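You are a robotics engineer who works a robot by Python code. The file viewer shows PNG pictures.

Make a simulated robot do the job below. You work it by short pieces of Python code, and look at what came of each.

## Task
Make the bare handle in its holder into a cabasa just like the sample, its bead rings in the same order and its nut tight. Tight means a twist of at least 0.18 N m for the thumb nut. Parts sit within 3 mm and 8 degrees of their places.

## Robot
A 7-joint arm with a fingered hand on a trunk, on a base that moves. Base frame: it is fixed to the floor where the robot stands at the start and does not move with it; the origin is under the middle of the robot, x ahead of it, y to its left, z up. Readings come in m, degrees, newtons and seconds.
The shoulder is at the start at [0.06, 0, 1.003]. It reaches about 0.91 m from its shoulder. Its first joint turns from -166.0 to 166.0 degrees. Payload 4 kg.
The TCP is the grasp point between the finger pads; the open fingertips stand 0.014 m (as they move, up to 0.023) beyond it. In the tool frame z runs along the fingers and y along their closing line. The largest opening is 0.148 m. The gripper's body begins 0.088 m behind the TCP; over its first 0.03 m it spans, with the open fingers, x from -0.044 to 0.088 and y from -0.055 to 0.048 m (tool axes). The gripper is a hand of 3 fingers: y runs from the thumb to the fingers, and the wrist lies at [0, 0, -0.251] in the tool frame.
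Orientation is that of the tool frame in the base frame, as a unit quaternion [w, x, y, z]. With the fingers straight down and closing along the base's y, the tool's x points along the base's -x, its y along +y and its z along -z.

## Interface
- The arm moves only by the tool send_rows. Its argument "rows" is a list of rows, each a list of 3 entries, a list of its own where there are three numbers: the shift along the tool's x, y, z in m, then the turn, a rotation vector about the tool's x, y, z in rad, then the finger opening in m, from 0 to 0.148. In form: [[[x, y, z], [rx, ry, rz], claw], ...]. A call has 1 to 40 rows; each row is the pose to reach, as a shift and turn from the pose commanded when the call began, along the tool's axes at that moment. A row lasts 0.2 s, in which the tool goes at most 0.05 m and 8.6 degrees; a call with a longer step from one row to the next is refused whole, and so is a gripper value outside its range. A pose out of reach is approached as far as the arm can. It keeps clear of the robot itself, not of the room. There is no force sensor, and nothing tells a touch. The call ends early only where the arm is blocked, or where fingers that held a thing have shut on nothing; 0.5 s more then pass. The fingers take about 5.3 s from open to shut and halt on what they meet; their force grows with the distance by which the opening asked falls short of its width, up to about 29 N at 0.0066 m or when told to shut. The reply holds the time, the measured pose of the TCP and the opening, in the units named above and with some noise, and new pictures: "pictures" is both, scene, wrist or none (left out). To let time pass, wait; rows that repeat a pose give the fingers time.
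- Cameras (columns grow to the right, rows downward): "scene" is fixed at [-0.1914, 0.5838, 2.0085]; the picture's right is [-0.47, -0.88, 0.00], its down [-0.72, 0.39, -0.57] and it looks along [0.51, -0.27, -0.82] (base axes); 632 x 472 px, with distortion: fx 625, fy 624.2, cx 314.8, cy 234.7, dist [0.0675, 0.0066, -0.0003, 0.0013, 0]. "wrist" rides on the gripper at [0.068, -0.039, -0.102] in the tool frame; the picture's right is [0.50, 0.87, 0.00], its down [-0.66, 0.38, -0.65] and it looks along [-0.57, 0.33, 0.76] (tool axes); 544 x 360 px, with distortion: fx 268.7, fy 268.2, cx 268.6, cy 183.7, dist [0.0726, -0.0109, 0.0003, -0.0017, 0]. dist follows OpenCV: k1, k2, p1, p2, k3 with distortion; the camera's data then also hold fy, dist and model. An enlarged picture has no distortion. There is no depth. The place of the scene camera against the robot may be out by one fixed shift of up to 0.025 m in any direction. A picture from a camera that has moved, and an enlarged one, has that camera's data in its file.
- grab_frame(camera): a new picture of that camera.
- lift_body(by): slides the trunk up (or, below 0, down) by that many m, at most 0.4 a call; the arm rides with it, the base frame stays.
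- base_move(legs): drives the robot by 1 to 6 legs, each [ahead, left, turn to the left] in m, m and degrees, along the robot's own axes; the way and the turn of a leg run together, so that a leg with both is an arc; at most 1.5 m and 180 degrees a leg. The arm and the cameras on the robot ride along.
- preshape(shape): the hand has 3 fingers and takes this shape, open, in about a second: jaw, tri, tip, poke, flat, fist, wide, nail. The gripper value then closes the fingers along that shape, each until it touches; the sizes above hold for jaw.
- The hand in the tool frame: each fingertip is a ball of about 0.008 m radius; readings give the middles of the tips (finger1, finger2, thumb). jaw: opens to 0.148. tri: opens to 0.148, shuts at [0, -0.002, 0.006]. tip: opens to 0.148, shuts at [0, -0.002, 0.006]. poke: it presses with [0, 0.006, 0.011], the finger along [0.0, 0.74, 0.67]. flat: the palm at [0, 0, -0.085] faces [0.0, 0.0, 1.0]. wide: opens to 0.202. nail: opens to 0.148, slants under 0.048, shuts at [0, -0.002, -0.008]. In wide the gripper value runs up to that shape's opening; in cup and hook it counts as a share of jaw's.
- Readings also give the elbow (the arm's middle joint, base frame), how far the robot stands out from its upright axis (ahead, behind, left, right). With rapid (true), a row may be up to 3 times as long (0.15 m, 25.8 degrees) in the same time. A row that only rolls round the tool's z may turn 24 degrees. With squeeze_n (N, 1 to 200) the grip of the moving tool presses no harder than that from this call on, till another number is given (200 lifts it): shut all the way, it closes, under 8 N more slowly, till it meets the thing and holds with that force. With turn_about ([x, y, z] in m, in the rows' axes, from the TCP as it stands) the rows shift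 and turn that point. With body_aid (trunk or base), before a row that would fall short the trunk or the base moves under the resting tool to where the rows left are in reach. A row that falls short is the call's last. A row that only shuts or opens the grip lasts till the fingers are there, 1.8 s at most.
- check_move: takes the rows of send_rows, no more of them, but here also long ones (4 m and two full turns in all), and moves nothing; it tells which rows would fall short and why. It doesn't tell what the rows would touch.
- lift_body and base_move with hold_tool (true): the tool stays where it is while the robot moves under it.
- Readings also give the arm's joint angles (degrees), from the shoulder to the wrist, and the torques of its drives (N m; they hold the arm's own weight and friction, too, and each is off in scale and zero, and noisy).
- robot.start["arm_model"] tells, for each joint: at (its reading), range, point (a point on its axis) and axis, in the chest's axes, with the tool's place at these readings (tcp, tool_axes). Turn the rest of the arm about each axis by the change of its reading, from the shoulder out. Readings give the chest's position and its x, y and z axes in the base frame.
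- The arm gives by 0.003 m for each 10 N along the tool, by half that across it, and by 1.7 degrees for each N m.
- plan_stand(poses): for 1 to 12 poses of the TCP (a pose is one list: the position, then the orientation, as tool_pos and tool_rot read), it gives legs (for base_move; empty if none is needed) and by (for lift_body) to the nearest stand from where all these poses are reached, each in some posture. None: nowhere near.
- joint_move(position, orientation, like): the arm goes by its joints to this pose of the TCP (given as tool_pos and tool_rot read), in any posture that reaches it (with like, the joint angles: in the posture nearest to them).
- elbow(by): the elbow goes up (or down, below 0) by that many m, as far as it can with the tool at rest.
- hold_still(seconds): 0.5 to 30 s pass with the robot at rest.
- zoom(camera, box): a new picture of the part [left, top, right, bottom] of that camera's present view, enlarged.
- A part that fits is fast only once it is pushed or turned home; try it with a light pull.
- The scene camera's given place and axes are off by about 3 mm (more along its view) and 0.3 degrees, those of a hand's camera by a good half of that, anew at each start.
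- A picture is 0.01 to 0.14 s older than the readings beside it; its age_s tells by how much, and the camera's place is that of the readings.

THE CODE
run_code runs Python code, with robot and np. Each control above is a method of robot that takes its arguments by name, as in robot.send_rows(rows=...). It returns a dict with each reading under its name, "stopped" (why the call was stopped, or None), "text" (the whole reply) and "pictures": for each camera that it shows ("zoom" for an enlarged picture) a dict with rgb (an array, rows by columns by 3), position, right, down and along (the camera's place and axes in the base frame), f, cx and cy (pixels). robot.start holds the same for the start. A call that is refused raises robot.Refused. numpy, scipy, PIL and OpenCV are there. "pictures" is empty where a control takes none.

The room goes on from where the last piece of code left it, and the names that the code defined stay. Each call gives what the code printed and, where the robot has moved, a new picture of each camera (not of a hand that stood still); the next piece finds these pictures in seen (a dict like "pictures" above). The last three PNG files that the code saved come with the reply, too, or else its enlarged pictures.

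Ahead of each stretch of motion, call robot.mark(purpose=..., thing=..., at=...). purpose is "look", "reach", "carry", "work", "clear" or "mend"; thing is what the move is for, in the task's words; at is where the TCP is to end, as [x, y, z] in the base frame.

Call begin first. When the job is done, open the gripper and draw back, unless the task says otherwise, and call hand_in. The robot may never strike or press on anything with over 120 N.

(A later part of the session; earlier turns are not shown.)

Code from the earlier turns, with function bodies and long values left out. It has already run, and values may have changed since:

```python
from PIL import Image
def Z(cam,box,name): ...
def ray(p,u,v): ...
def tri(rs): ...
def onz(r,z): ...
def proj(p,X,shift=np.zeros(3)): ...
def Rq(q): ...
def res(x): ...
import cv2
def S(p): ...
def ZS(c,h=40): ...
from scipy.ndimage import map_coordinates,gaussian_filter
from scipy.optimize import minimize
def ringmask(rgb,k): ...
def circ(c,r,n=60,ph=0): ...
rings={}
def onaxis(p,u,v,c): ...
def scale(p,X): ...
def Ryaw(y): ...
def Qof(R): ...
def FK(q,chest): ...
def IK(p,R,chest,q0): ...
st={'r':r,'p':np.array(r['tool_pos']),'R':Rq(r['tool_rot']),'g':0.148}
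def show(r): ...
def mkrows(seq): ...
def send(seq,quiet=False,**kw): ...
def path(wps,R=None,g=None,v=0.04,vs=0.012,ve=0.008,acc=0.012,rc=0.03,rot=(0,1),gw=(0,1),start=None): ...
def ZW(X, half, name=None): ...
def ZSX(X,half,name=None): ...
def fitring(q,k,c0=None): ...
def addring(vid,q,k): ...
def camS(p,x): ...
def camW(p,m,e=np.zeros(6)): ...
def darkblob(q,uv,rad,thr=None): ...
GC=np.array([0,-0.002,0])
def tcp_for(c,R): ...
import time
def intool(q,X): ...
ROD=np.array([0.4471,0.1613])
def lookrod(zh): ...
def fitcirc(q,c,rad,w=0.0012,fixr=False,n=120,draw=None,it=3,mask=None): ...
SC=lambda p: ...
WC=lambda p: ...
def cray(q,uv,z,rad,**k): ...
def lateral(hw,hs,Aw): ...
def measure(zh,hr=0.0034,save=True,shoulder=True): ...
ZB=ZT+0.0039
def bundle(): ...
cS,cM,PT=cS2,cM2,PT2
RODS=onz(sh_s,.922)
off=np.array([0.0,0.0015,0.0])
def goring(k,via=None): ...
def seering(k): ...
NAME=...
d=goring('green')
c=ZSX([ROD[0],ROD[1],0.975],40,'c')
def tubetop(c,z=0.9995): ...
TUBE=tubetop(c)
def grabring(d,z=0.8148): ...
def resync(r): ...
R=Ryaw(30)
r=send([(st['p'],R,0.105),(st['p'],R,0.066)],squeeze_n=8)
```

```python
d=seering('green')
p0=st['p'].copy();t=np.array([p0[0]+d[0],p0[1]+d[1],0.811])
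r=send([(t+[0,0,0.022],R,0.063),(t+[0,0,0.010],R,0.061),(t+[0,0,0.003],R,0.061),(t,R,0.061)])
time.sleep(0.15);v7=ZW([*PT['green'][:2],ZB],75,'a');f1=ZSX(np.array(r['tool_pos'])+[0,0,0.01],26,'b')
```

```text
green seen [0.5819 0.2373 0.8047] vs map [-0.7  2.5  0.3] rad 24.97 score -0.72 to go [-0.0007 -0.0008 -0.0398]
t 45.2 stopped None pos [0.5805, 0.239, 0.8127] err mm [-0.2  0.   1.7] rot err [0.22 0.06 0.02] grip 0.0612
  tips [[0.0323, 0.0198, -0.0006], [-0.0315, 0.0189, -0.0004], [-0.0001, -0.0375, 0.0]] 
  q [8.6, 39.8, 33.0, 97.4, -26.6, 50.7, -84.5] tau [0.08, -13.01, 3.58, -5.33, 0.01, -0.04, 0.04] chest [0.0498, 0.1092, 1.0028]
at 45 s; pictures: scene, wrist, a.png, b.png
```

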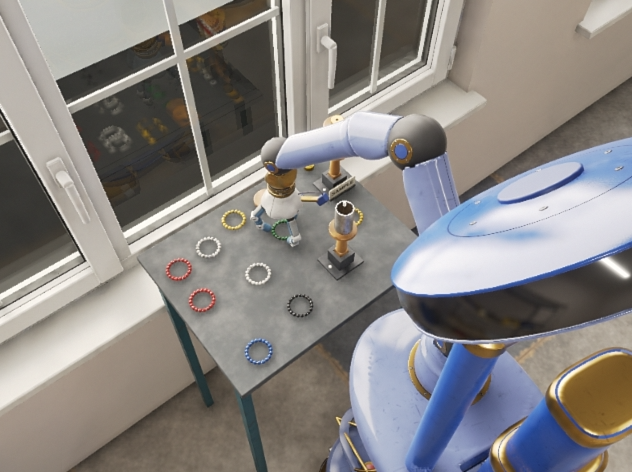

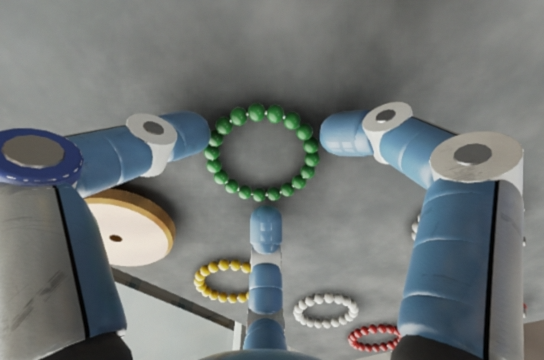

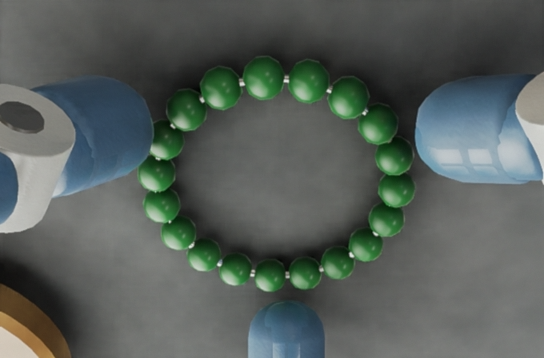

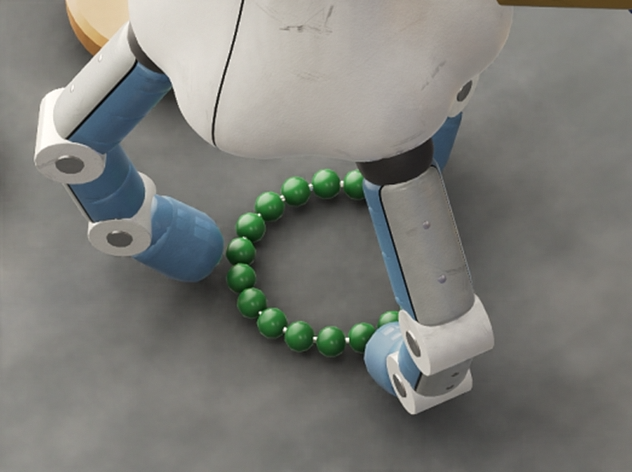

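```python
t=st['p']+[0.0006,-0.0004,0]
def at(z):return np.array([t[0],t[1],z])
r=send([(at(0.807),R,0.061),(at(0.8045),R,0.057),(at(0.802),R,0.053),(at(0.801),R,0.044),(at(0.801),R,0.040)],squeeze_n=8)
time.sleep(0.15);v7=ZW([*PT['green'][:2],ZB],75,'a');f1=ZSX(np.array(r['tool_pos'])+[0,0,0.01],26,'b')
```

```text
t 46.5 stopped None pos [0.5823, 0.2383, 0.8043] err mm [ 1.  -0.3  3.3] rot err [-0.13 -0.39  0.02] grip 0.0553
  tips [[0.029, 0.0159, -0.0047], [-0.0294, 0.016, -0.0045], [-0.0001, -0.0348, -0.0038]] 
  q [8.0, 40.6, 32.4, 97.5, -27.4, 49.7, -84.0] tau [-0.81, -9.09, 3.44, -2.24, 0.46, -0.04, 0.01] chest [0.0495, 0.109, 1.0029]
at 47 s; pictures: scene, wrist, a.png, b.png
```

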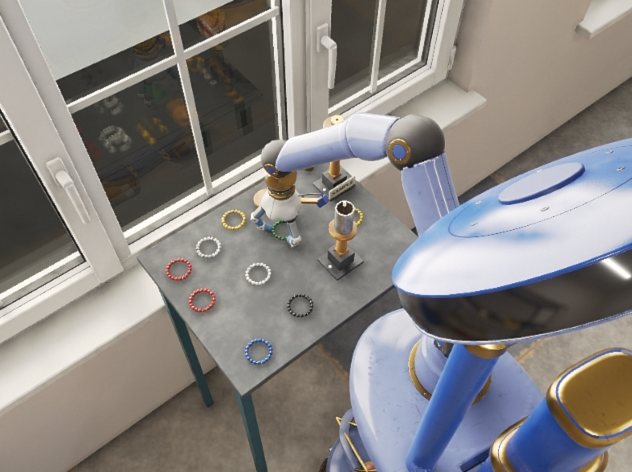

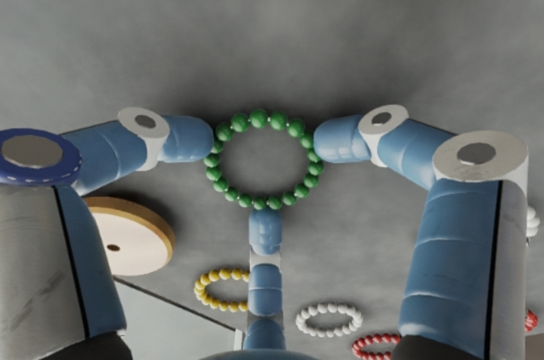

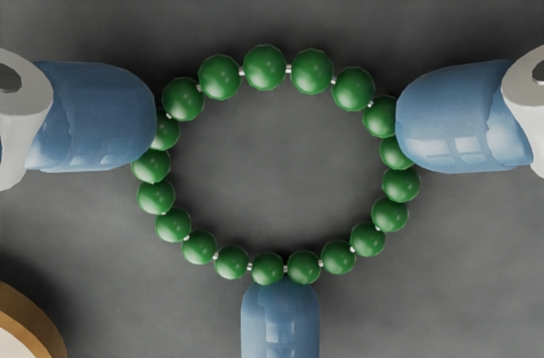

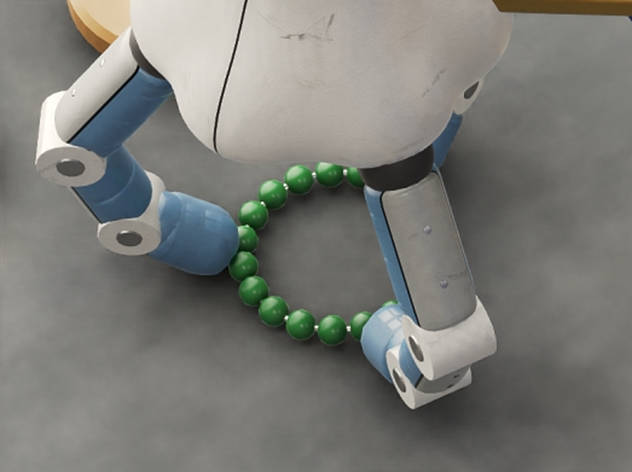

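```python
robot.mark(purpose='carry',thing='green bead ring',at=[0.447,0.162,0.94])
r=send([(at(z),R,0.040) for z in (0.805,0.811,0.819,0.827)])
time.sleep(0.15);v7=ZW(np.array(r['tool_pos']),75,'a');f1=ZSX(np.array(r['tool_pos'])+[0,0,0.01],26,'b')
```

```text
t 47.6 stopped stopped in row 4: the held thing left the tool; the commanded pose is now the measured one pos [0.5802, 0.2377, 0.8273] err mm [-1.1 -0.9  0.3] rot err [ 0.28 -0.16  0.02] grip 0.0439
  tips [[0.0245, 0.0151, -0.0085], [-0.0243, 0.0145, -0.0077], [-0.0001, -0.0308, -0.0066]] 
  q [9.2, 38.4, 33.8, 97.0, -25.6, 52.3, -85.3] tau [-0.38, -12.2, 3.29, -6.3, 0.03, 0.12, 0.01] chest [0.0497, 0.1093, 1.0028]
time: 47.6
tool_pos: [0.5802, 0.2377, 0.8273]
tool_rot: [0.002, -0.259, 0.966, 0.002]
grip_width: 0.0439
shape: nail
fingertips: [[0.0245, 0.0151, -0.0085], [-0.0243, 0.0145, -0.0077], [-0.0001, -0.0308, -0.0066]]
joint angles: [9.2, 38.4, 33.8, 97.0, -25.6, 52.3, -85.3]
joint torques: [-0.38, -12.2, 3.29, -6.3, 0.03, 0.12, 0.01]
elbow: [0.3401, 0.0929, 1.2479]
joints allow a turn about the tool's z of: [320.0, -110.0]
trunk travel left (down, up): [-0.438, 0.152]
robot x, y, heading: [0.0557, 0.1077, 0.0]
stands out: [0.586, 0.336, 0.336, 0.31]
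chest position: [0.0497, 0.1093, 1.0028]
chest axes: [[1.0, 0.0, 0.0], [0.0, 1.0, -0.0001], [0.0, 0.0001, 1.0]]
stopped in row 4: the held thing left the tool; the commanded pose is now the measured one
at 48 s; pictures: scene, wrist, a.png, b.png
```

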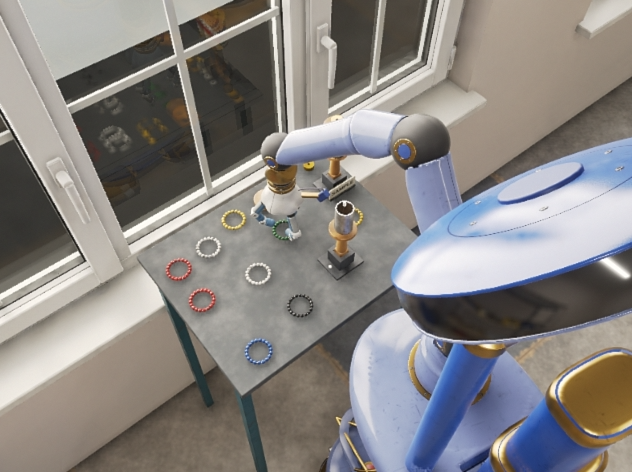

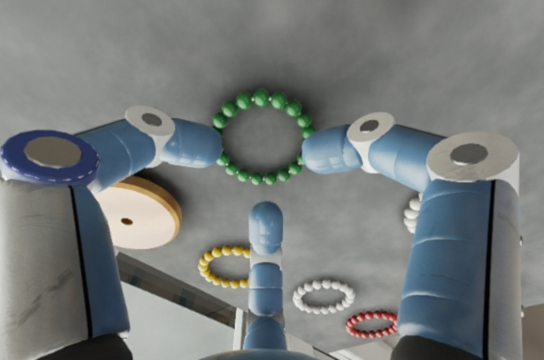

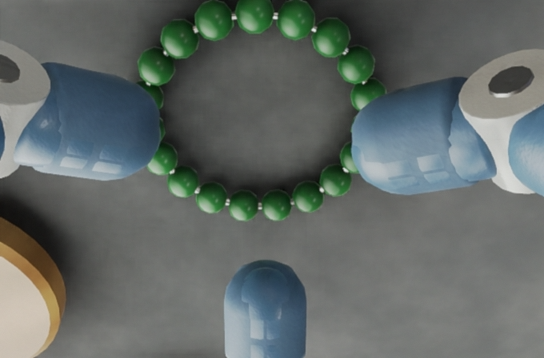

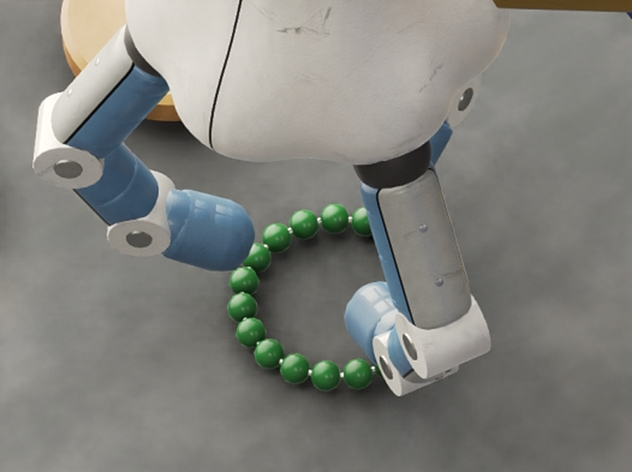

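```python
resync(r)
fa=Z('wrist',[135,105,240,175],'a');fb=Z('wrist',[295,110,400,180],'b')
tp=np.array(r['tool_pos']);tipsW=tp+np.array(r['fingertips'])@Rq(r['tool_rot']).T
fc=ZSX(tipsW[1],10)
ims=[]
for q,i in ((fa,2),(fb,0)):
    q['tp']=tp;q['tR']=Rq(r['tool_rot']);q2=WC(q);im=cv2.resize(q['rgb'],None,fx=2,fy=2,interpolation=cv2.INTER_CUBIC)
    u=proj(q2,tipsW[i])*2;cv2.circle(im,(int(u[0]),int(u[1])),int(2*.008/scale(q2,tipsW[i])),(255,0,255),1);ims.append(im)
Image.fromarray(ims[0]).save('a.png');Image.fromarray(ims[1]).save('b.png')
im=fc['rgb'].copy();u=proj(SC(fc),tipsW[1]);cv2.circle(im,(int(u[0]),int(u[1])),int(.008/scale(SC(fc),tipsW[1])),(255,0,255),1);Image.fromarray(im).save('c.png')
q0=ZW([*PT['green'][:2],ZB],75);print(fitring(WC(q0),'green',np.array([.5815,.237,ZB])))
```

```text
(array([0.5828, 0.2365, 0.8047]), np.float64(25.554924983657294), np.float64(-0.6973959193611448))
at 48 s; pictures: a.png, b.png, c.png
```

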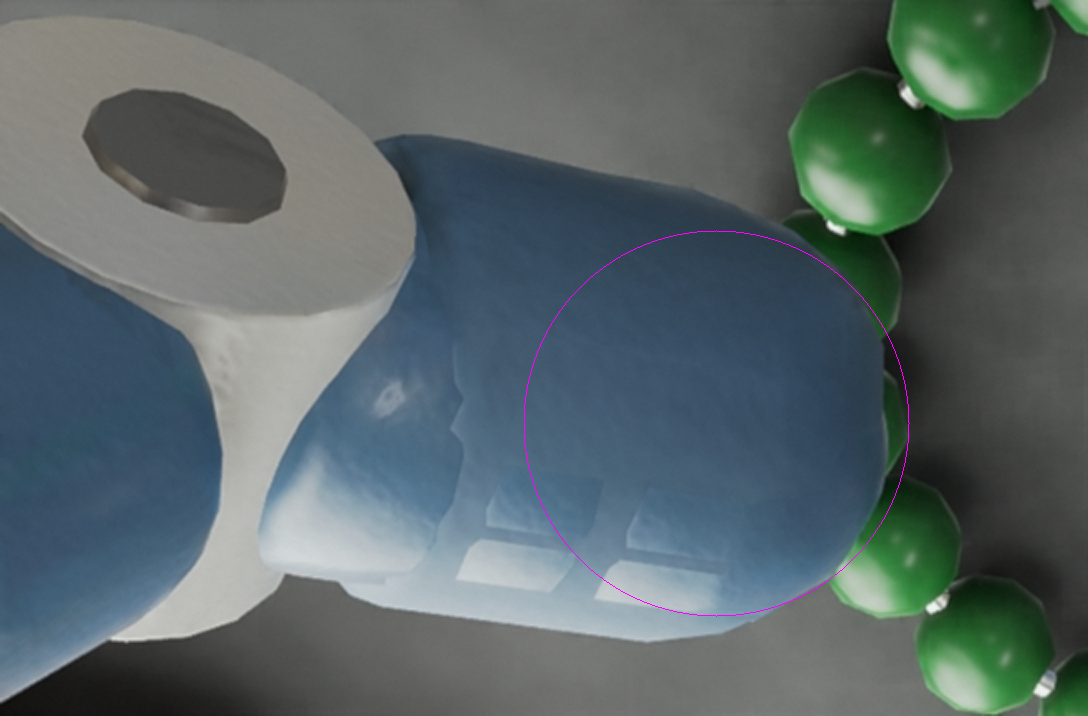

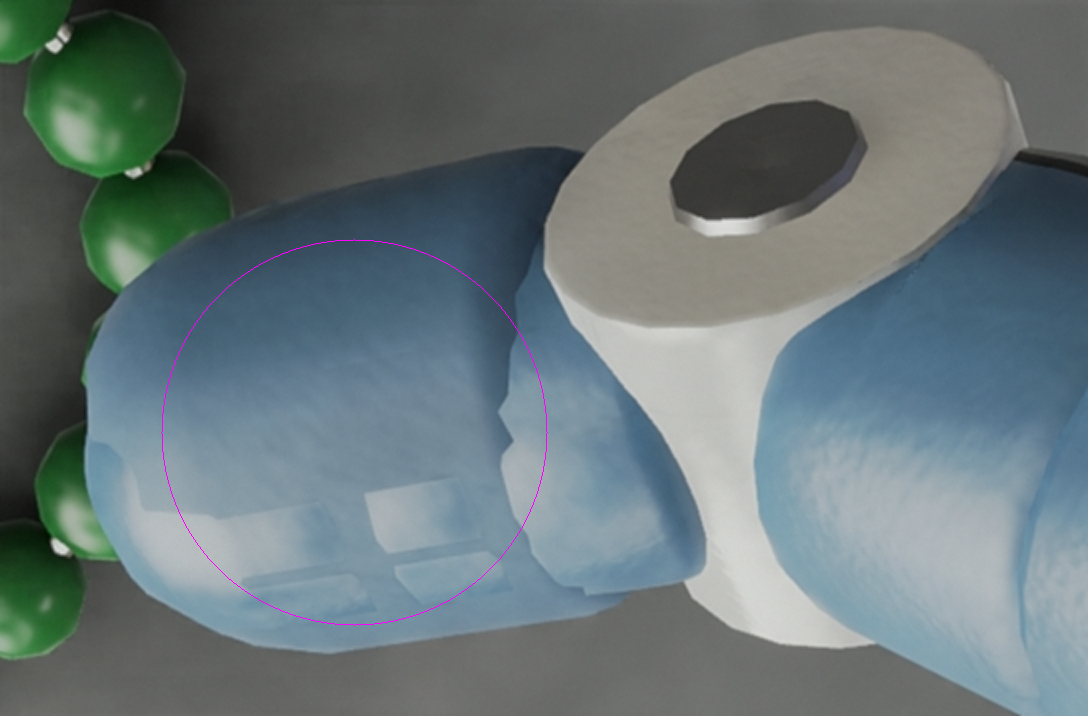

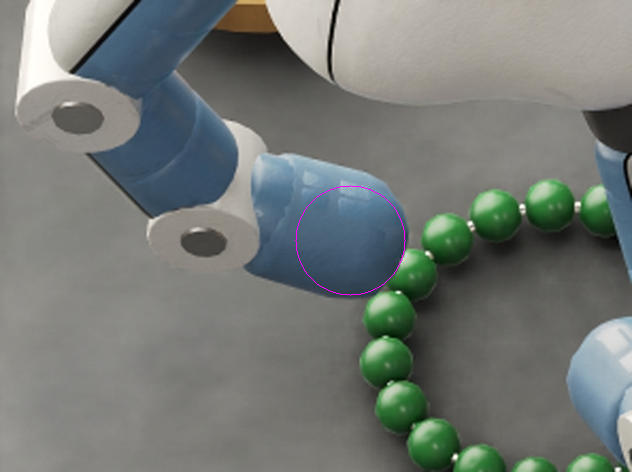

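```python
robot.mark(purpose='mend',thing='green bead ring',at=[0.581,0.238,0.804])
t=np.array([0.5812,0.2384,0]);R=Ryaw(30)
r=send([(at(0.826),R,0.05),(at(0.824),R,0.056),(at(0.819),R,0.061),(at(0.812),R,0.061),(at(0.808),R,0.061),(at(0.8055),R,0.057),(at(0.8035),R,0.057)],squeeze_n=8)
r=send([(at(0.8035),R,0.0)],squeeze_n=3)
time.sleep(0.3);v7=ZW([*PT['green'][:2],ZB],75,'a')
r=send([(at(0.8055),R,0.0),(at(0.808),R,0.0)])
time.sleep(0.15);v8=ZW([*PT['green'][:2],ZB+.004],75,'b');f1=ZSX(np.array(r['tool_pos'])+[0,0,0.01],26,'c')
```

```text
t 49.5 stopped None pos [0.583, 0.238, 0.8069] err mm [ 1.8 -0.4  3.4] rot err [ 0.06 -0.22  0.02] grip 0.0572
  tips [[0.032, 0.0172, -0.0036], [-0.0313, 0.0189, -0.0035], [0.0001, -0.0367, -0.0027]] 
  q [8.1, 40.5, 32.4, 97.3, -27.2, 49.9, -84.2] tau [-1.15, -10.0, 3.13, -2.83, 0.25, -0.05, 0.02] chest [0.0495, 0.109, 1.0029]
t 50.3 stopped None pos [0.5813, 0.2376, 0.8039] err mm [ 0.1 -0.8  0.4] rot err [ 0.06 -0.22  0.02] grip 0.0518
  tips [[0.0294, 0.017, -0.0066], [-0.0293, 0.0176, -0.0047], [-0.0003, -0.0357, -0.0053]] 
  q [8.2, 40.8, 32.4, 97.3, -27.2, 49.8, -84.2] tau [-0.77, -11.53, 2.68, -4.59, 0.0, 0.01, 0.08] chest [0.0496, 0.1092, 1.0029]
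t 51.2 stopped None pos [0.5808, 0.239, 0.8073] err mm [-0.4  0.6 -0.7] rot err [ 0.25 -0.05  0.02] grip 0.0514
  tips [[0.0269, 0.0156, -0.0069], [-0.0277, 0.0156, -0.0054], [-0.0001, -0.0326, -0.0055]] 
  q [8.4, 40.3, 32.6, 97.4, -26.8, 50.2, -84.4] tau [-0.53, -12.82, 3.34, -5.97, 0.04, 0.18, 0.09] chest [0.0499, 0.1092, 1.0028]
at 51 s; pictures: scene, wrist, a.png, b.png, c.png
```

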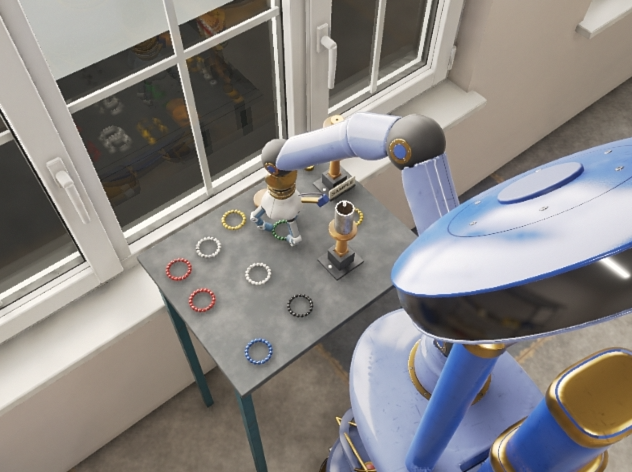

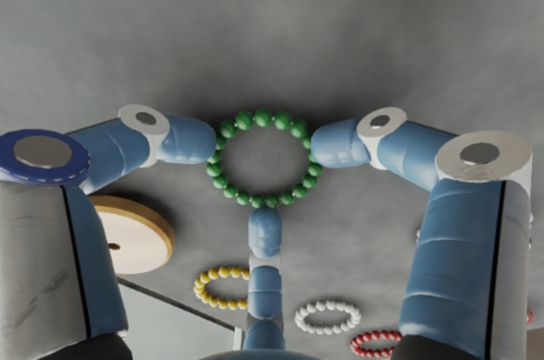

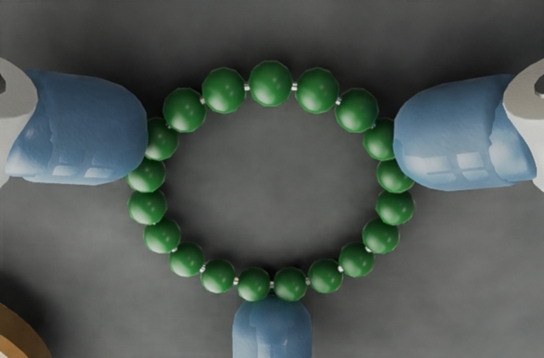

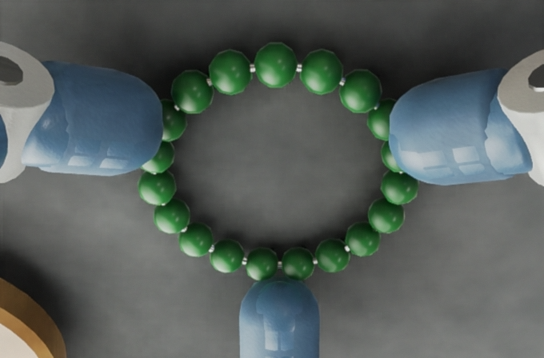

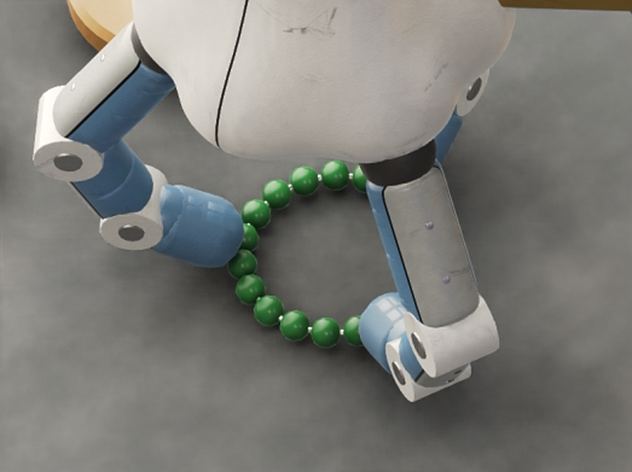

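```python
def ringpose(q0,k,c0,rad=0.0248):
    q=WC(q0);m=ringmask(q['rgb'],k)
    if k in('green',):
        hsv=cv2.cvtColor(q['rgb'],cv2.COLOR_RGB2HSV);m=m&(hsv[...,0]>45)&(hsv[...,0]<85)
    m=gaussian_filter(m.astype(float),0.002/scale(q,c0));best=None
    def cost(x):
        uv=proj(q,circ(x[:3]/1e3,rad,19,x[3]/25));return -map_coordinates(m,[uv[:,1],uv[:,0]],order=1).mean()
    for ph in np.arange(3)*2*np.pi/57:
        x0=np.array([*(np.array(c0)*1e3),ph*25]);f=minimize(cost,x0,method='Nelder-Mead',options=dict(initial_simplex=np.vstack([x0,x0+np.eye(4)])))
        if best is None or f.fun<best.fun:best=f
    c=best.x[:3]/1e3;print(k,'at',c,'in tool',intool(q0,c),'phase',round(np.degrees(best.x[3]/25)%(360/19),1),round(best.fun,2));return c
ringpose(v7,'green',[.582,.237,.805]);ringpose(v8,'green',[.582,.237,.805])
r=send([(at(0.811),R,0.0),(at(0.814),R,0.0)])
time.sleep(0.15);v9=ZW([*PT['green'][:2],ZB+.004],75,'b');f1=ZSX(np.array(r['tool_pos'])+[0,0,0.01],26,'c');ringpose(v9,'green',[.582,.237,.808]);
```

```text
green at [0.5839 0.2382 0.8056] in tool [-0.0025 -0.0008 -0.0017] phase 12.6 -0.72
green at [0.5827 0.2384 0.8039] in tool [-0.0014 -0.0015  0.0034] phase 13.4 -0.65
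t 52.0 stopped None pos [0.5803, 0.237, 0.8131] err mm [-0.9 -1.4 -0.9] rot err [0.33 0.09 0.02] grip 0.0498
  tips [[0.0269, 0.0156, -0.0069], [-0.0269, 0.0154, -0.0079], [-0.0001, -0.0326, -0.0055]] 
  q [8.6, 39.8, 33.0, 97.2, -26.4, 50.9, -84.7] tau [0.1, -13.09, 3.42, -5.94, -0.01, 0.15, -0.02] chest [0.0499, 0.1092, 1.0028]
green at [0.5827 0.2363 0.8104] in tool [-0.0017 -0.0018  0.0027] phase 12.7 -0.64
at 52 s; pictures: scene, wrist, b.png, c.png
```

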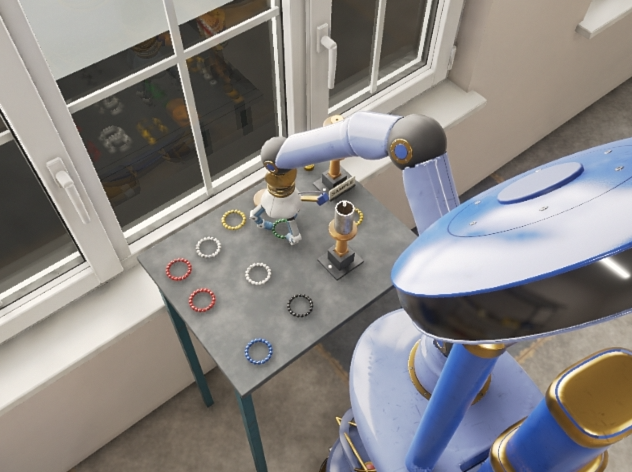

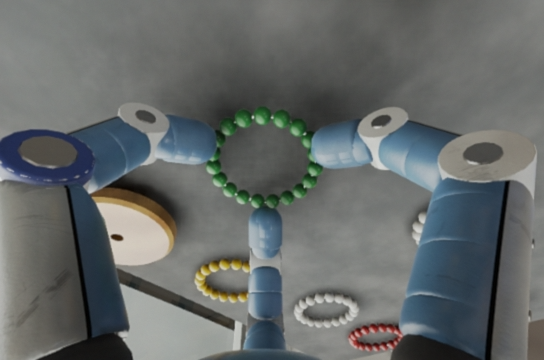

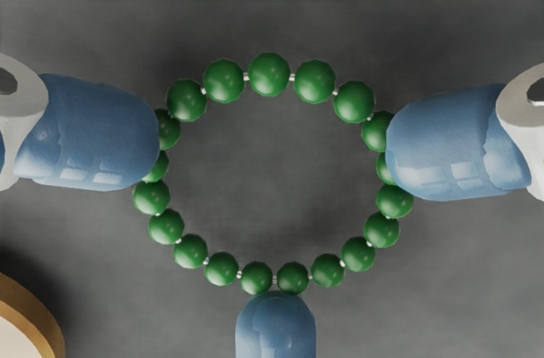

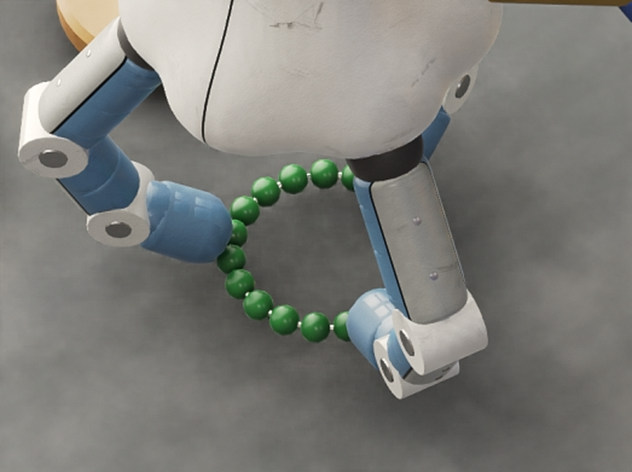

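```python
box=[190,95,345,215]
def wz_():return robot.zoom(camera='wrist',box=box)['pictures']['zoom']['rgb']
i0=wz_();time.sleep(1.2);i1=wz_();time.sleep(1.2);i2=wz_()
def gm(i):
    hsv=cv2.cvtColor(i,cv2.COLOR_RGB2HSV);m=(hsv[...,0]>45)&(hsv[...,0]<85)&(hsv[...,1]>90);y,x=np.nonzero(m);return x.mean(),y.mean(),m.sum()
print(gm(i0),gm(i1),gm(i2))
Image.fromarray(np.hstack([i0,i2])).save('a.png')
```

```text
(np.float64(262.6456399948681), np.float64(177.09275969721594), np.int64(23383)) (np.float64(262.7122219868672), np.float64(177.215928828638), np.int64(23605)) (np.float64(262.7082016232379), np.float64(177.2017086715079), np.int64(23410))
at 52 s; pictures: a.png
```

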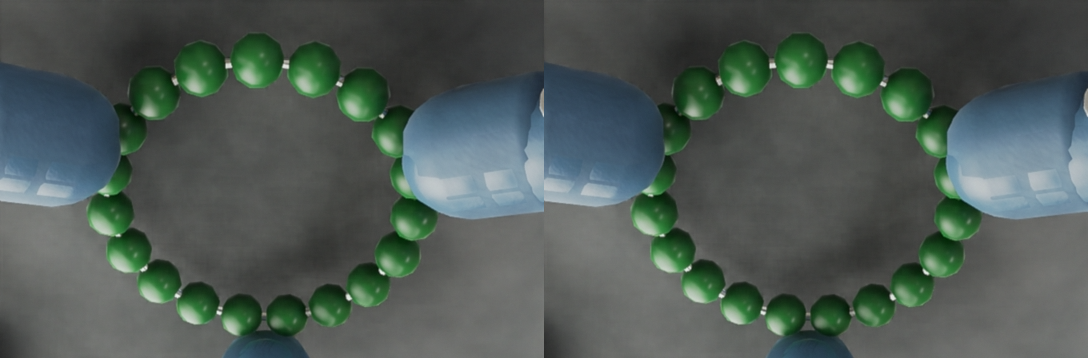

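```python
robot.mark(purpose='carry',thing='green bead ring',at=[0.447,0.162,0.94])
r=send(path([at(0.85)],v=0.008,vs=0.003,ve=0.004,acc=0.002))
i2=wz_();print(gm(i0),gm(i2));Image.fromarray(np.hstack([i0,i2])).save('a.png')
```

```text
t 53.4 stopped None pos [0.5809, 0.2378, 0.8495] err mm [-0.3 -0.6 -0.5] rot err [-0.14  0.08  0.02] grip 0.0498
  tips [[0.0264, 0.0158, -0.0071], [-0.0269, 0.0154, -0.0079], [-0.0001, -0.0326, -0.0055]] 
  q [9.5, 36.6, 34.5, 95.5, -24.3, 55.7, -86.2] tau [-0.31, -11.88, 3.3, -6.29, 0.01, 0.14, 0.01] chest [0.0498, 0.1092, 1.0028]
(np.float64(262.6456399948681), np.float64(177.09275969721594), np.int64(23383)) (np.float64(262.754726983566), np.float64(176.9236614242799), np.int64(22636))
at 53 s; pictures: scene, wrist, a.png
```

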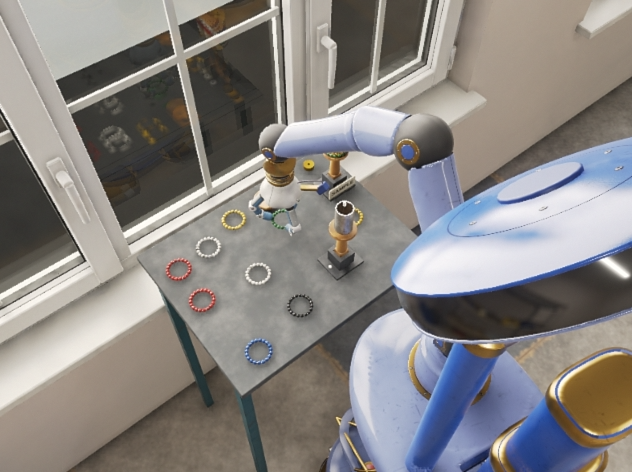

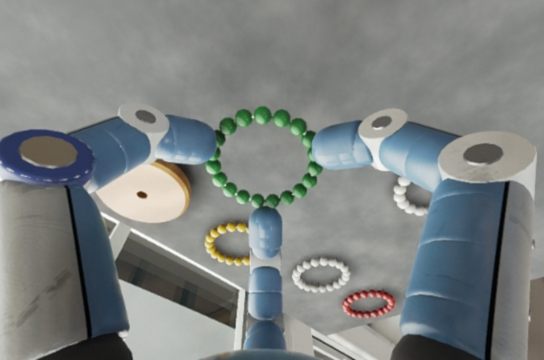

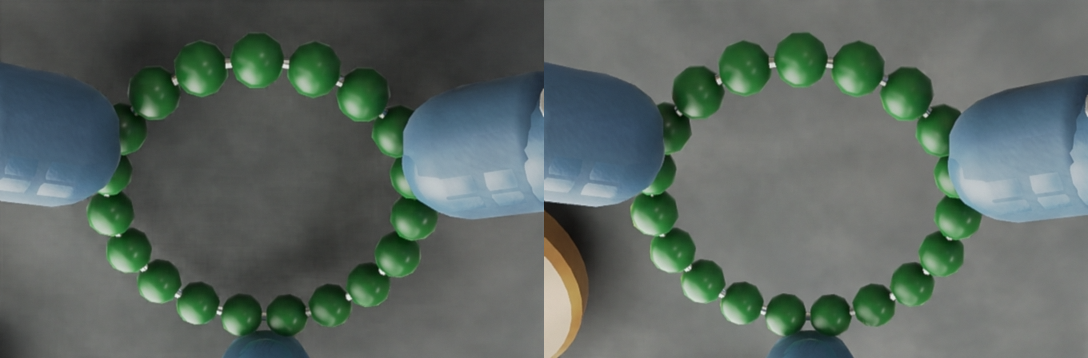

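```python
HOV=np.array([0.4448,0.1608,1.012])
def carryring():
    p0=st['p'].copy();u=(p0-HOV)[:2];L=np.linalg.norm(u);u/=L
    if L>0.2:w=[[p0[0],p0[1],0.92],[*(HOV[:2]+u*0.12),1.058],[*HOV[:2],1.058],HOV];rc=[0.05,0.05,0.022]
    else:w=[[p0[0],p0[1],1.058],[*HOV[:2],1.058],HOV];rc=[0.05,0.022]
    return send(path(w,v=0.028,vs=0.006,ve=0.004,acc=0.004,rc=rc))
r=carryring()
vb=ZW([.447,.161,1.005],70,'b');c=ZSX([ROD[0],ROD[1],0.99],34,'c')
```

```text
t 57.6 stopped None pos [0.4452, 0.1619, 1.012] err mm [0.4 1.1 0. ] rot err [-0.14  0.08  0.02] grip 0.0486
  tips [[0.0264, 0.0158, -0.0071], [-0.0272, 0.0163, -0.0065], [-0.0001, -0.0326, -0.0055]] 
  q [27.9, -2.6, 35.8, 112.6, 1.4, 69.7, -112.6] tau [-0.29, -5.07, -0.2, -7.35, 0.0, 0.0, 0.02] chest [0.0497, 0.1093, 1.0028]
at 58 s; pictures: scene, wrist, b.png, c.png
```

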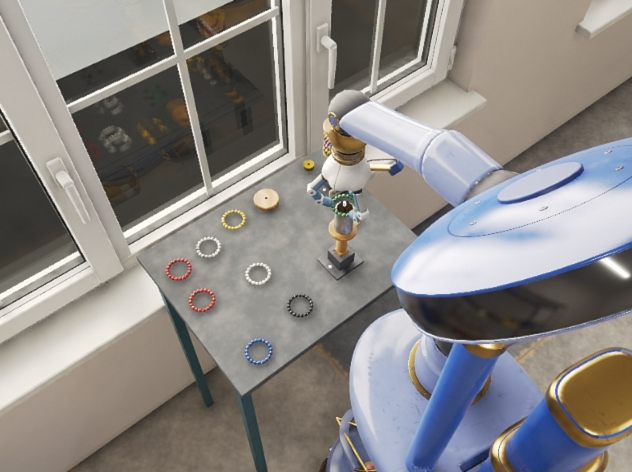

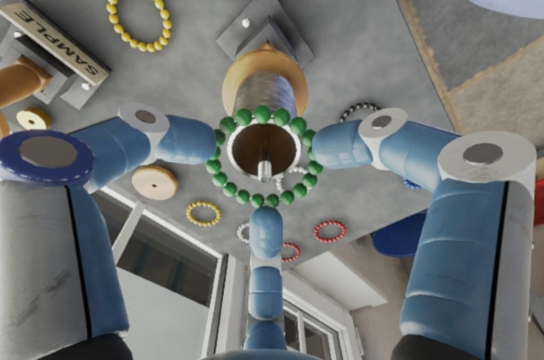

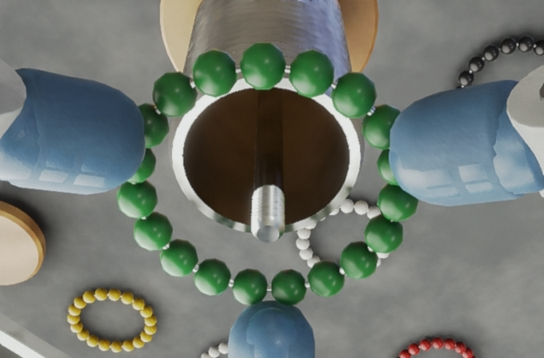

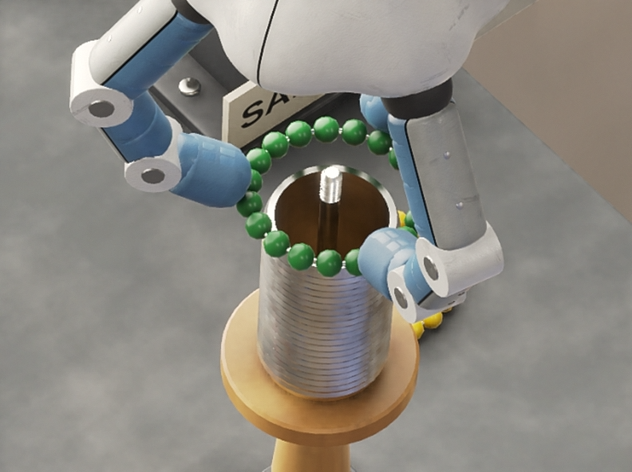

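```python
def cmask(rgb,k):
    hsv=cv2.cvtColor(rgb,cv2.COLOR_RGB2HSV).astype(int);h,s,v=hsv[...,0],hsv[...,1],hsv[...,2]
    if k=='green':return (h>45)&(h<85)&(s>70)
    if k.startswith('yel'):return (h>20)&(h<35)&(s>130)
    if k.startswith('red'):return ((h<7)|(h>170))&(s>100)
    if k=='blue':return (h>106)&(h<125)&(s>140)
def beadfit(q,c0,R_=0.0249,r_=0.0039,ph0=None,draw=None,w0=0.0025):
    # edge based fit of 19 beads on a level circle; the height stays as given
    img=gaussian_filter(q['rgb'].astype(float),(1.0,1.0,0));gy,gx=np.gradient(img,axis=(0,1))
    a=np.arange(20)*2*np.pi/20
    def outline(x):
        C=circ([x[0]/1e3,x[1]/1e3,c0[2]],x[3]/1e3,19,x[2]/25);d=C-q['position'];d/=np.linalg.norm(d,axis=1)[:,None]
        e1=np.cross(d,[0,0,1.]);e1/=np.linalg.norm(e1,axis=1)[:,None];e2=np.cross(d,e1)
        P=C[:,None]+r_*x[3]/1e3/R_*(e1[:,None]*np.cos(a)[None,:,None]+e2[:,None]*np.sin(a)[None,:,None])
        uv=proj(q,P);n=uv-proj(q,C)[:,None];n/=np.linalg.norm(n,axis=2)[...,None];return uv.reshape(-1,2),n.reshape(-1,2)
    def cost(x):
        uv,n=outline(x);g=np.stack([map_coordinates(gx[...,j],[uv[:,1],uv[:,0]],order=1)*n[:,0]+map_coordinates(gy[...,j],[uv[:,1],uv[:,0]],order=1)*n[:,1] for j in range(3)],1)
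        return -np.sqrt(np.linalg.norm(g,axis=1)).mean()
    gr=np.arange(-w0*1e3,w0*1e3+.01,0.5);phs=np.arange(12)*2*np.pi/19/12*25 if ph0 is None else np.radians(ph0+np.array([-1.5,0,1.5]))*25
    cand=sorted([(cost(x),x) for x in [(c0[0]*1e3+i,c0[1]*1e3+j,p,R_*1e3) for i in gr for j in gr for p in phs]])[:3]
    fs=[minimize(cost,np.array(x),method='Nelder-Mead',options=dict(initial_simplex=np.vstack([x,x+0.3*np.eye(4)]),xatol=.01)) for _,x in cand];f=min(fs,key=lambda f:f.fun)
    if draw:
        im=q['rgb'].copy()
        for u in outline(f.x)[0]:
            if 0<=u[0]<im.shape[1]-1 and 0<=u[1]<im.shape[0]-1:im[int(round(u[1])),int(round(u[0]))]=(255,0,255)
        Image.fromarray(im).save(draw+'.png')
    return np.array([f.x[0]/1e3,f.x[1]/1e3,c0[2]]),round(f.x[3],2),round(np.degrees(f.x[2]/25)%(360/19),1),round(-f.fun,2)
RIN=np.array([-0.0015,-0.0016,0.003])
def ringvs(vb=None,c=None):
    if vb is None:vb=ZW([.447,.161,1.005],70);c=ZSX([ROD[0],ROD[1],0.99],34)
    g=vb['tp']+vb['tR']@RIN;qw=WC(vb);qs=SC(c)
    fw=beadfit(qw,g,draw='b');fs=beadfit(qs,g,draw='c',ph0=fw[2],w0=0.003);print(fw,fs)
    tw,rr,ok=fitcirc(qw,TUBE,.0167,w=.0012);print('tube in wrist',tw,rr,ok)
    hw=ray(qw,*proj(qw,fw[0]));hs=ray(qs,*proj(qs,fs[0]))
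    ns=np.array([-hs[1][1],hs[1][0]]);ns/=np.linalg.norm(ns);nw=np.array([-hw[1][1],hw[1][0]]);nw/=np.linalg.norm(nw)
    d=np.linalg.solve(np.array([ns,nw]),[ns@(hs[0]-TUBE)[:2],nw@(hw[0]-tw)[:2]]);X=TUBE[:2]+d
    t=(X-hs[0][:2])@hs[1][:2]/(hs[1][:2]@hs[1][:2]);z=hs[0][2]+t*hs[1][2]
    print('ring - tube mm',d*1e3,'z',z);return np.array([d[0],d[1],z])
e=ringvs(vb,c)
```

```text
(array([0.4482, 0.1614, 1.009 ]), np.float64(25.54), np.float64(12.8), np.float64(4.2)) (array([0.4478, 0.1602, 1.009 ]), np.float64(24.4), np.float64(12.8), np.float64(4.23))
tube in wrist [0.4483 0.161  0.9995] 0.016741548234111104 0.9137931034482759
ring - tube mm [-0.2839  0.0131] z 1.0098003870128789
at 58 s; pictures: b.png, c.png
```

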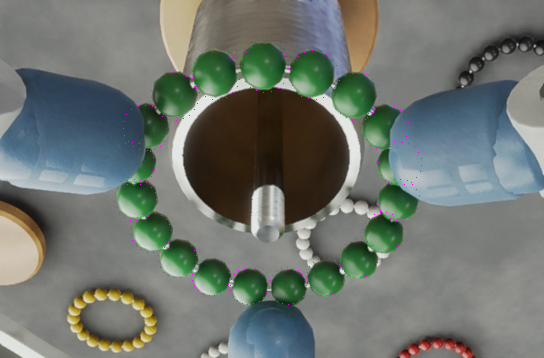

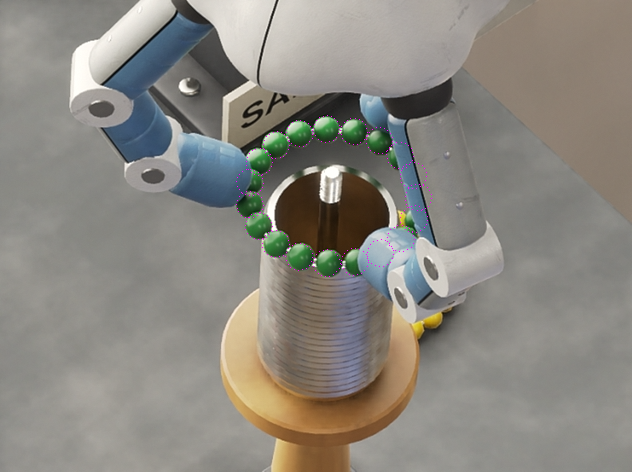

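```python
def lowerring(e,n):
    zt_=0.932+0.0039+n*0.0077+0.002
    p0=st['p'].copy();d=-np.array([e[0],e[1],0])*0.75
    seq=[(p0+d+[0,0,-z],st['R'],0.0) for z in (0.002,0.007,0.013)]
    seq+=path([p0+d+[0,0,zt_-e[2]]],v=0.014,vs=0.007,ve=0.003,acc=0.004,start=seq[-1]) if e[2]-zt_>0.014 else []
    return send(seq)
r=lowerring(e,0)
vb=ZW([.447,.161,.94],70,'b');c=ZSX([ROD[0],ROD[1],0.96],34,'c')
```

```text
t 59.8 stopped None pos [0.4446, 0.1604, 0.9381] err mm [-0.4 -0.4 -2. ] rot err [-0.17  0.19  0.02] grip 0.0487
  tips [[0.0264, 0.0158, -0.0071], [-0.0273, 0.0159, -0.008], [-0.0001, -0.0326, -0.0055]] 
  q [26.2, 2.8, 36.0, 121.2, -2.2, 56.8, -109.1] tau [-0.23, -5.79, 0.39, -6.23, 0.02, 0.02, 0.06] chest [0.0498, 0.1092, 1.0029]
at 60 s; pictures: scene, wrist, b.png, c.png
```

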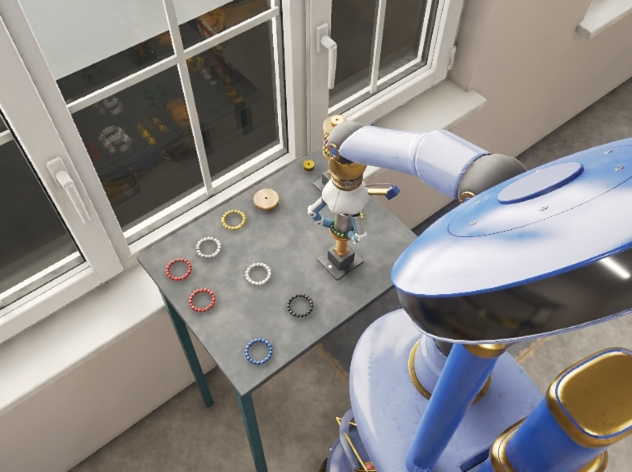

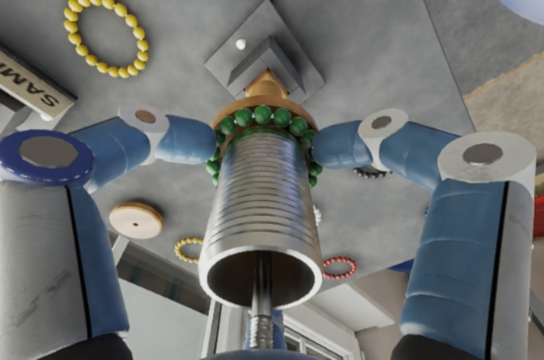

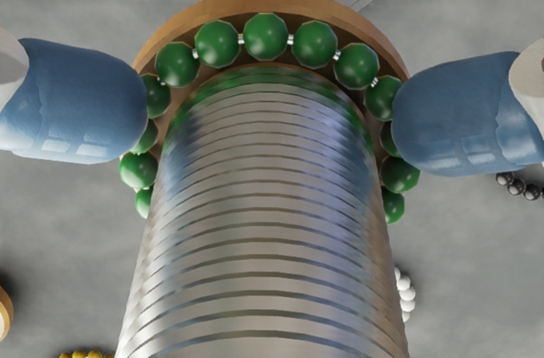

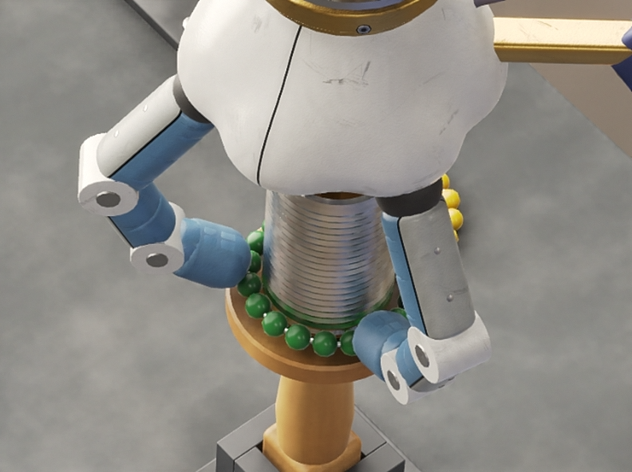

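```python
off=np.array([0.0003,0.0003,0.0])
def yawfor(k):
    per=360/19;y=30+((rings[k][3]+per/2-60+per/2)%per-per/2);return y
def release(k):
    robot.mark(purpose='clear',thing=NAME[k]+' bead ring',at=[0.447,0.161,1.05])
    return send([(st['p']+[0,0,0.001],st['R'],0.056),(st['p']+[0,0,0.003],st['R'],0.062),(st['p']+[0,0,0.006],st['R'],0.062)],quiet=True,squeeze_n=8,pictures='none')
def goring(k):
    Rk=Ryaw(yawfor(k));t=tcp_for([*PT[k][:2],0.804],Rk)
    robot.mark(purpose='reach',thing=NAME[k]+' bead ring',at=list(map(float,t)))
    t=t+off;p0=st['p'].copy();u=(t-p0)[:2];L=np.linalg.norm(u);u/=L
    if L>0.2: w=[[p0[0],p0[1],1.06],[*(p0[:2]+u*0.13),1.06],[t[0],t[1],0.94],[t[0],t[1],0.826]];rc=[0.022,0.05,0.06]
    else: w=[[p0[0],p0[1],1.06],[t[0],t[1],1.06],[t[0],t[1],0.826]];rc=[0.022,0.035]
    r=send(path(w,R=Rk,g=0.062,rc=rc,rot=(0.25,0.8),ve=0.006));return seering(k)
def seering(k):
    q0=ZW([*PT[k][:2],ZB],75);q=WC(q0)
    c,rad,ph,sc=beadfit(q,np.array([*PT[k][:2],ZB]),draw='a',w0=0.003);e=intool(q0,c);d=q0['tR']@(e-GC)
    print(k,'seen',c,'vs map',np.round((c-PT[k])*1e3,1),'rad',rad,'phase',ph,round(rings[k][3],1),'score',sc,'to go',d);return d
print({k:round(yawfor(k),1) for k in NAME})
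robot.mark(purpose='clear',thing='green bead ring',at=[0.447,0.161,1.05])
r=send([(st['p'],st['R'],0.062)])
d=goring('yelA')
c=ZSX([ROD[0],ROD[1],0.975],34,'c');
```

```text
{'green': np.float64(20.6), 'yelA': np.float64(27.2), 'yelB': np.float64(37.2), 'redA': np.float64(33.2), 'redB': np.float64(32.7), 'whiteA': np.float64(31.5), 'whiteB': np.float64(31.0), 'blue': np.float64(22.9)}
t 61.3 stopped None pos [0.4446, 0.1604, 0.9381] err mm [-0.4 -0.4 -2. ] rot err [-0.14  0.08  0.02] grip 0.0615
  tips [[0.0332, 0.0197, -0.0001], [-0.0336, 0.0192, 0.0001], [0.0003, -0.0391, -0.0006]] 
  q [26.2, 2.7, 36.0, 121.2, -2.2, 56.7, -109.1] tau [-0.08, -5.55, 0.18, -6.51, -0.05, 0.06, 0.05] chest [0.0498, 0.1092, 1.0028]
t 64.6 stopped None pos [0.5416, 0.0808, 0.8268] err mm [ 1.  -0.9  0.8] rot err [-0.17  0.2  -0.11] grip 0.0613
  tips [[0.0332, 0.0197, -0.0001], [-0.0336, 0.0192, 0.0001], [0.0, -0.0389, 0.0006]] 
  q [26.3, 29.5, 28.3, 110.0, -19.2, 45.5, -104.6] tau [-0.49, -11.45, 2.17, -5.25, 0.01, 0.1, 0.06] chest [0.0499, 0.1092, 1.0028]
yelA seen [0.5418 0.0788 0.8047] vs map [ 0.6 -0.8  0.3] rad 24.99 phase 9.0 9.8 score 5.47 to go [-0.0007 -0.0002 -0.0221]
at 65 s; pictures: scene, wrist, a.png, c.png
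```

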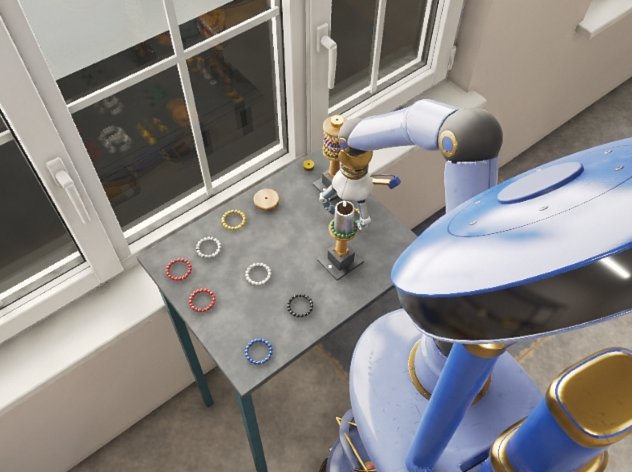

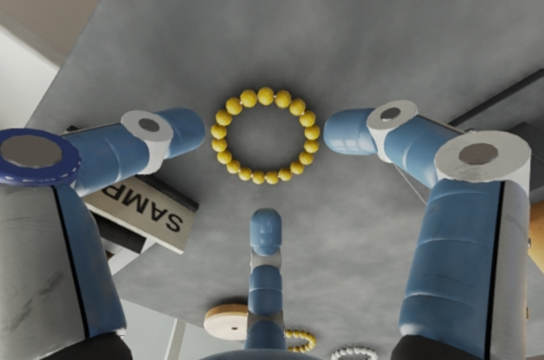

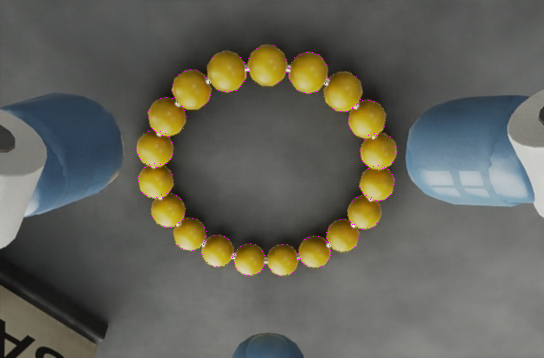

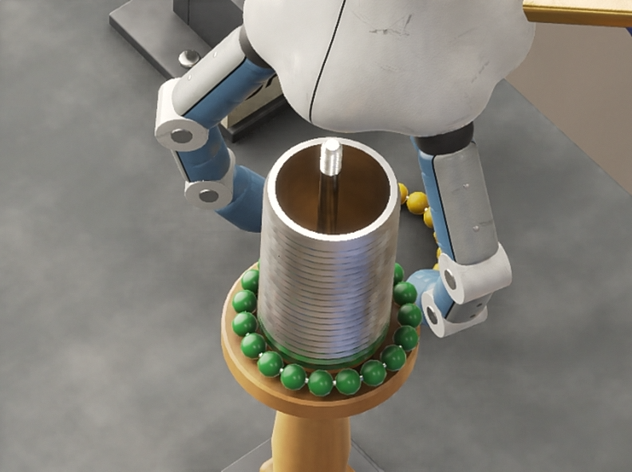

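```python
TUBE=tubetop(c)
def grabring(k,d):
    p0=st['p'].copy();R=st['R'];at=lambda z:np.array([p0[0]+d[0],p0[1]+d[1],z])
    assert np.linalg.norm(d[:2])<0.005
    send([(at(0.817),R,0.062),(at(0.811),R,0.062),(at(0.808),R,0.062),(at(0.8055),R,0.057),(at(0.8035),R,0.057)],squeeze_n=8,pictures='none')
    send([(at(0.8035),R,0.0)],squeeze_n=3,pictures='none')
    robot.mark(purpose='carry',thing=NAME[k]+' bead ring',at=[0.447,0.161,0.94+0.0077*ORDER.index(k)])
    r=send([(at(z),R,0.0) for z in (0.8055,0.807,0.808,0.809,0.811,0.814,0.819)])
    q0=ZW(np.array(r['tool_pos']),75);f=beadfit(WC(q0),q0['tp']+q0['tR']@RIN,draw='a');print(f,intool(q0,f[0]))
    return r,f
ORDER=['green','yelA','redA','whiteA','blue','redB','yelB','whiteB']
r,f=grabring('yelA',d)
```

```text
tube top [0.4474 0.1603 0.9995] 0.01667078182345112 0.9830508474576272 vs rod mm [-0.4295 -1.4131]
t 66.0 stopped None pos [0.5404, 0.0808, 0.806] err mm [ 0.5 -0.7  2.5] rot err [-0.22 -0.05 -0.11] grip 0.0571
  tips [[0.0292, 0.0161, -0.0019], [-0.0278, 0.0168, -0.0029], [-0.0004, -0.0358, -0.0029]] 
  q [25.3, 31.5, 27.0, 111.0, -20.9, 42.4, -103.2] tau [0.08, -7.89, 1.97, -2.99, 0.15, 0.16, -0.03] chest [0.0495, 0.1091, 1.0029]
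t 66.7 stopped None pos [0.5403, 0.0808, 0.806] err mm [ 0.4 -0.7  2.5] rot err [-0.25  0.06  0.  ] grip 0.0568
  tips [[0.0287, 0.0169, -0.0016], [-0.0278, 0.0168, -0.0029], [-0.0004, -0.0358, -0.0029]] 
  q [25.3, 31.5, 27.0, 110.9, -20.9, 42.5, -103.2] tau [-0.48, -8.11, 1.99, -3.26, 0.13, 0.21, 0.08] chest [0.0495, 0.1092, 1.0029]
t 68.6 stopped stopped in row 7: the held thing left the tool; the commanded pose is now the measured one pos [0.5411, 0.0825, 0.8181] err mm [ 1.2  1.  -0.9] rot err [-0.19  0.31 -0.11] grip 0.0391
  tips [[0.0238, 0.0139, -0.0081], [-0.0246, 0.0137, -0.008], [0.0003, -0.0291, -0.008]] 
  q [26.0, 30.2, 27.8, 110.4, -19.8, 44.3, -104.1] tau [-0.15, -11.3, 2.41, -5.61, 0.02, 0.19, 0.0] chest [0.0499, 0.1092, 1.0028]
time: 68.6
tool_pos: [0.5411, 0.0825, 0.8181]
tool_rot: [-0.003, -0.234, 0.972, -0.001]
grip_width: 0.0391
shape: nail
fingertips: [[0.0238, 0.0139, -0.0081], [-0.0246, 0.0137, -0.008], [0.0003, -0.0291, -0.008]]
joint angles: [26.0, 30.2, 27.8, 110.4, -19.8, 44.3, -104.1]
joint torques: [-0.15, -11.3, 2.41, -5.61, 0.02, 0.19, 0.0]
elbow: [0.2947, 0.0365, 1.2786]
joints allow a turn about the tool's z of: [340.0, -100.0]
trunk travel left (down, up): [-0.438, 0.152]
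robot x, y, heading: [0.0557, 0.1076, 0.0]
stands out: [0.543, 0.336, 0.336, 0.31]
chest position: [0.0499, 0.1092, 1.0028]
chest axes: [[1.0, 0.0, -0.0001], [0.0, 1.0, 0.0], [0.0001, 0.0, 1.0]]
stopped in row 7: the held thing left the tool; the commanded pose is now the measured one
(array([0.5404, 0.0795, 0.8151]), np.float64(24.52), np.float64(18.5), np.float64(2.12)) [ 0.002  -0.0023  0.003 ]
at 69 s; pictures: scene, wrist, a.png
```

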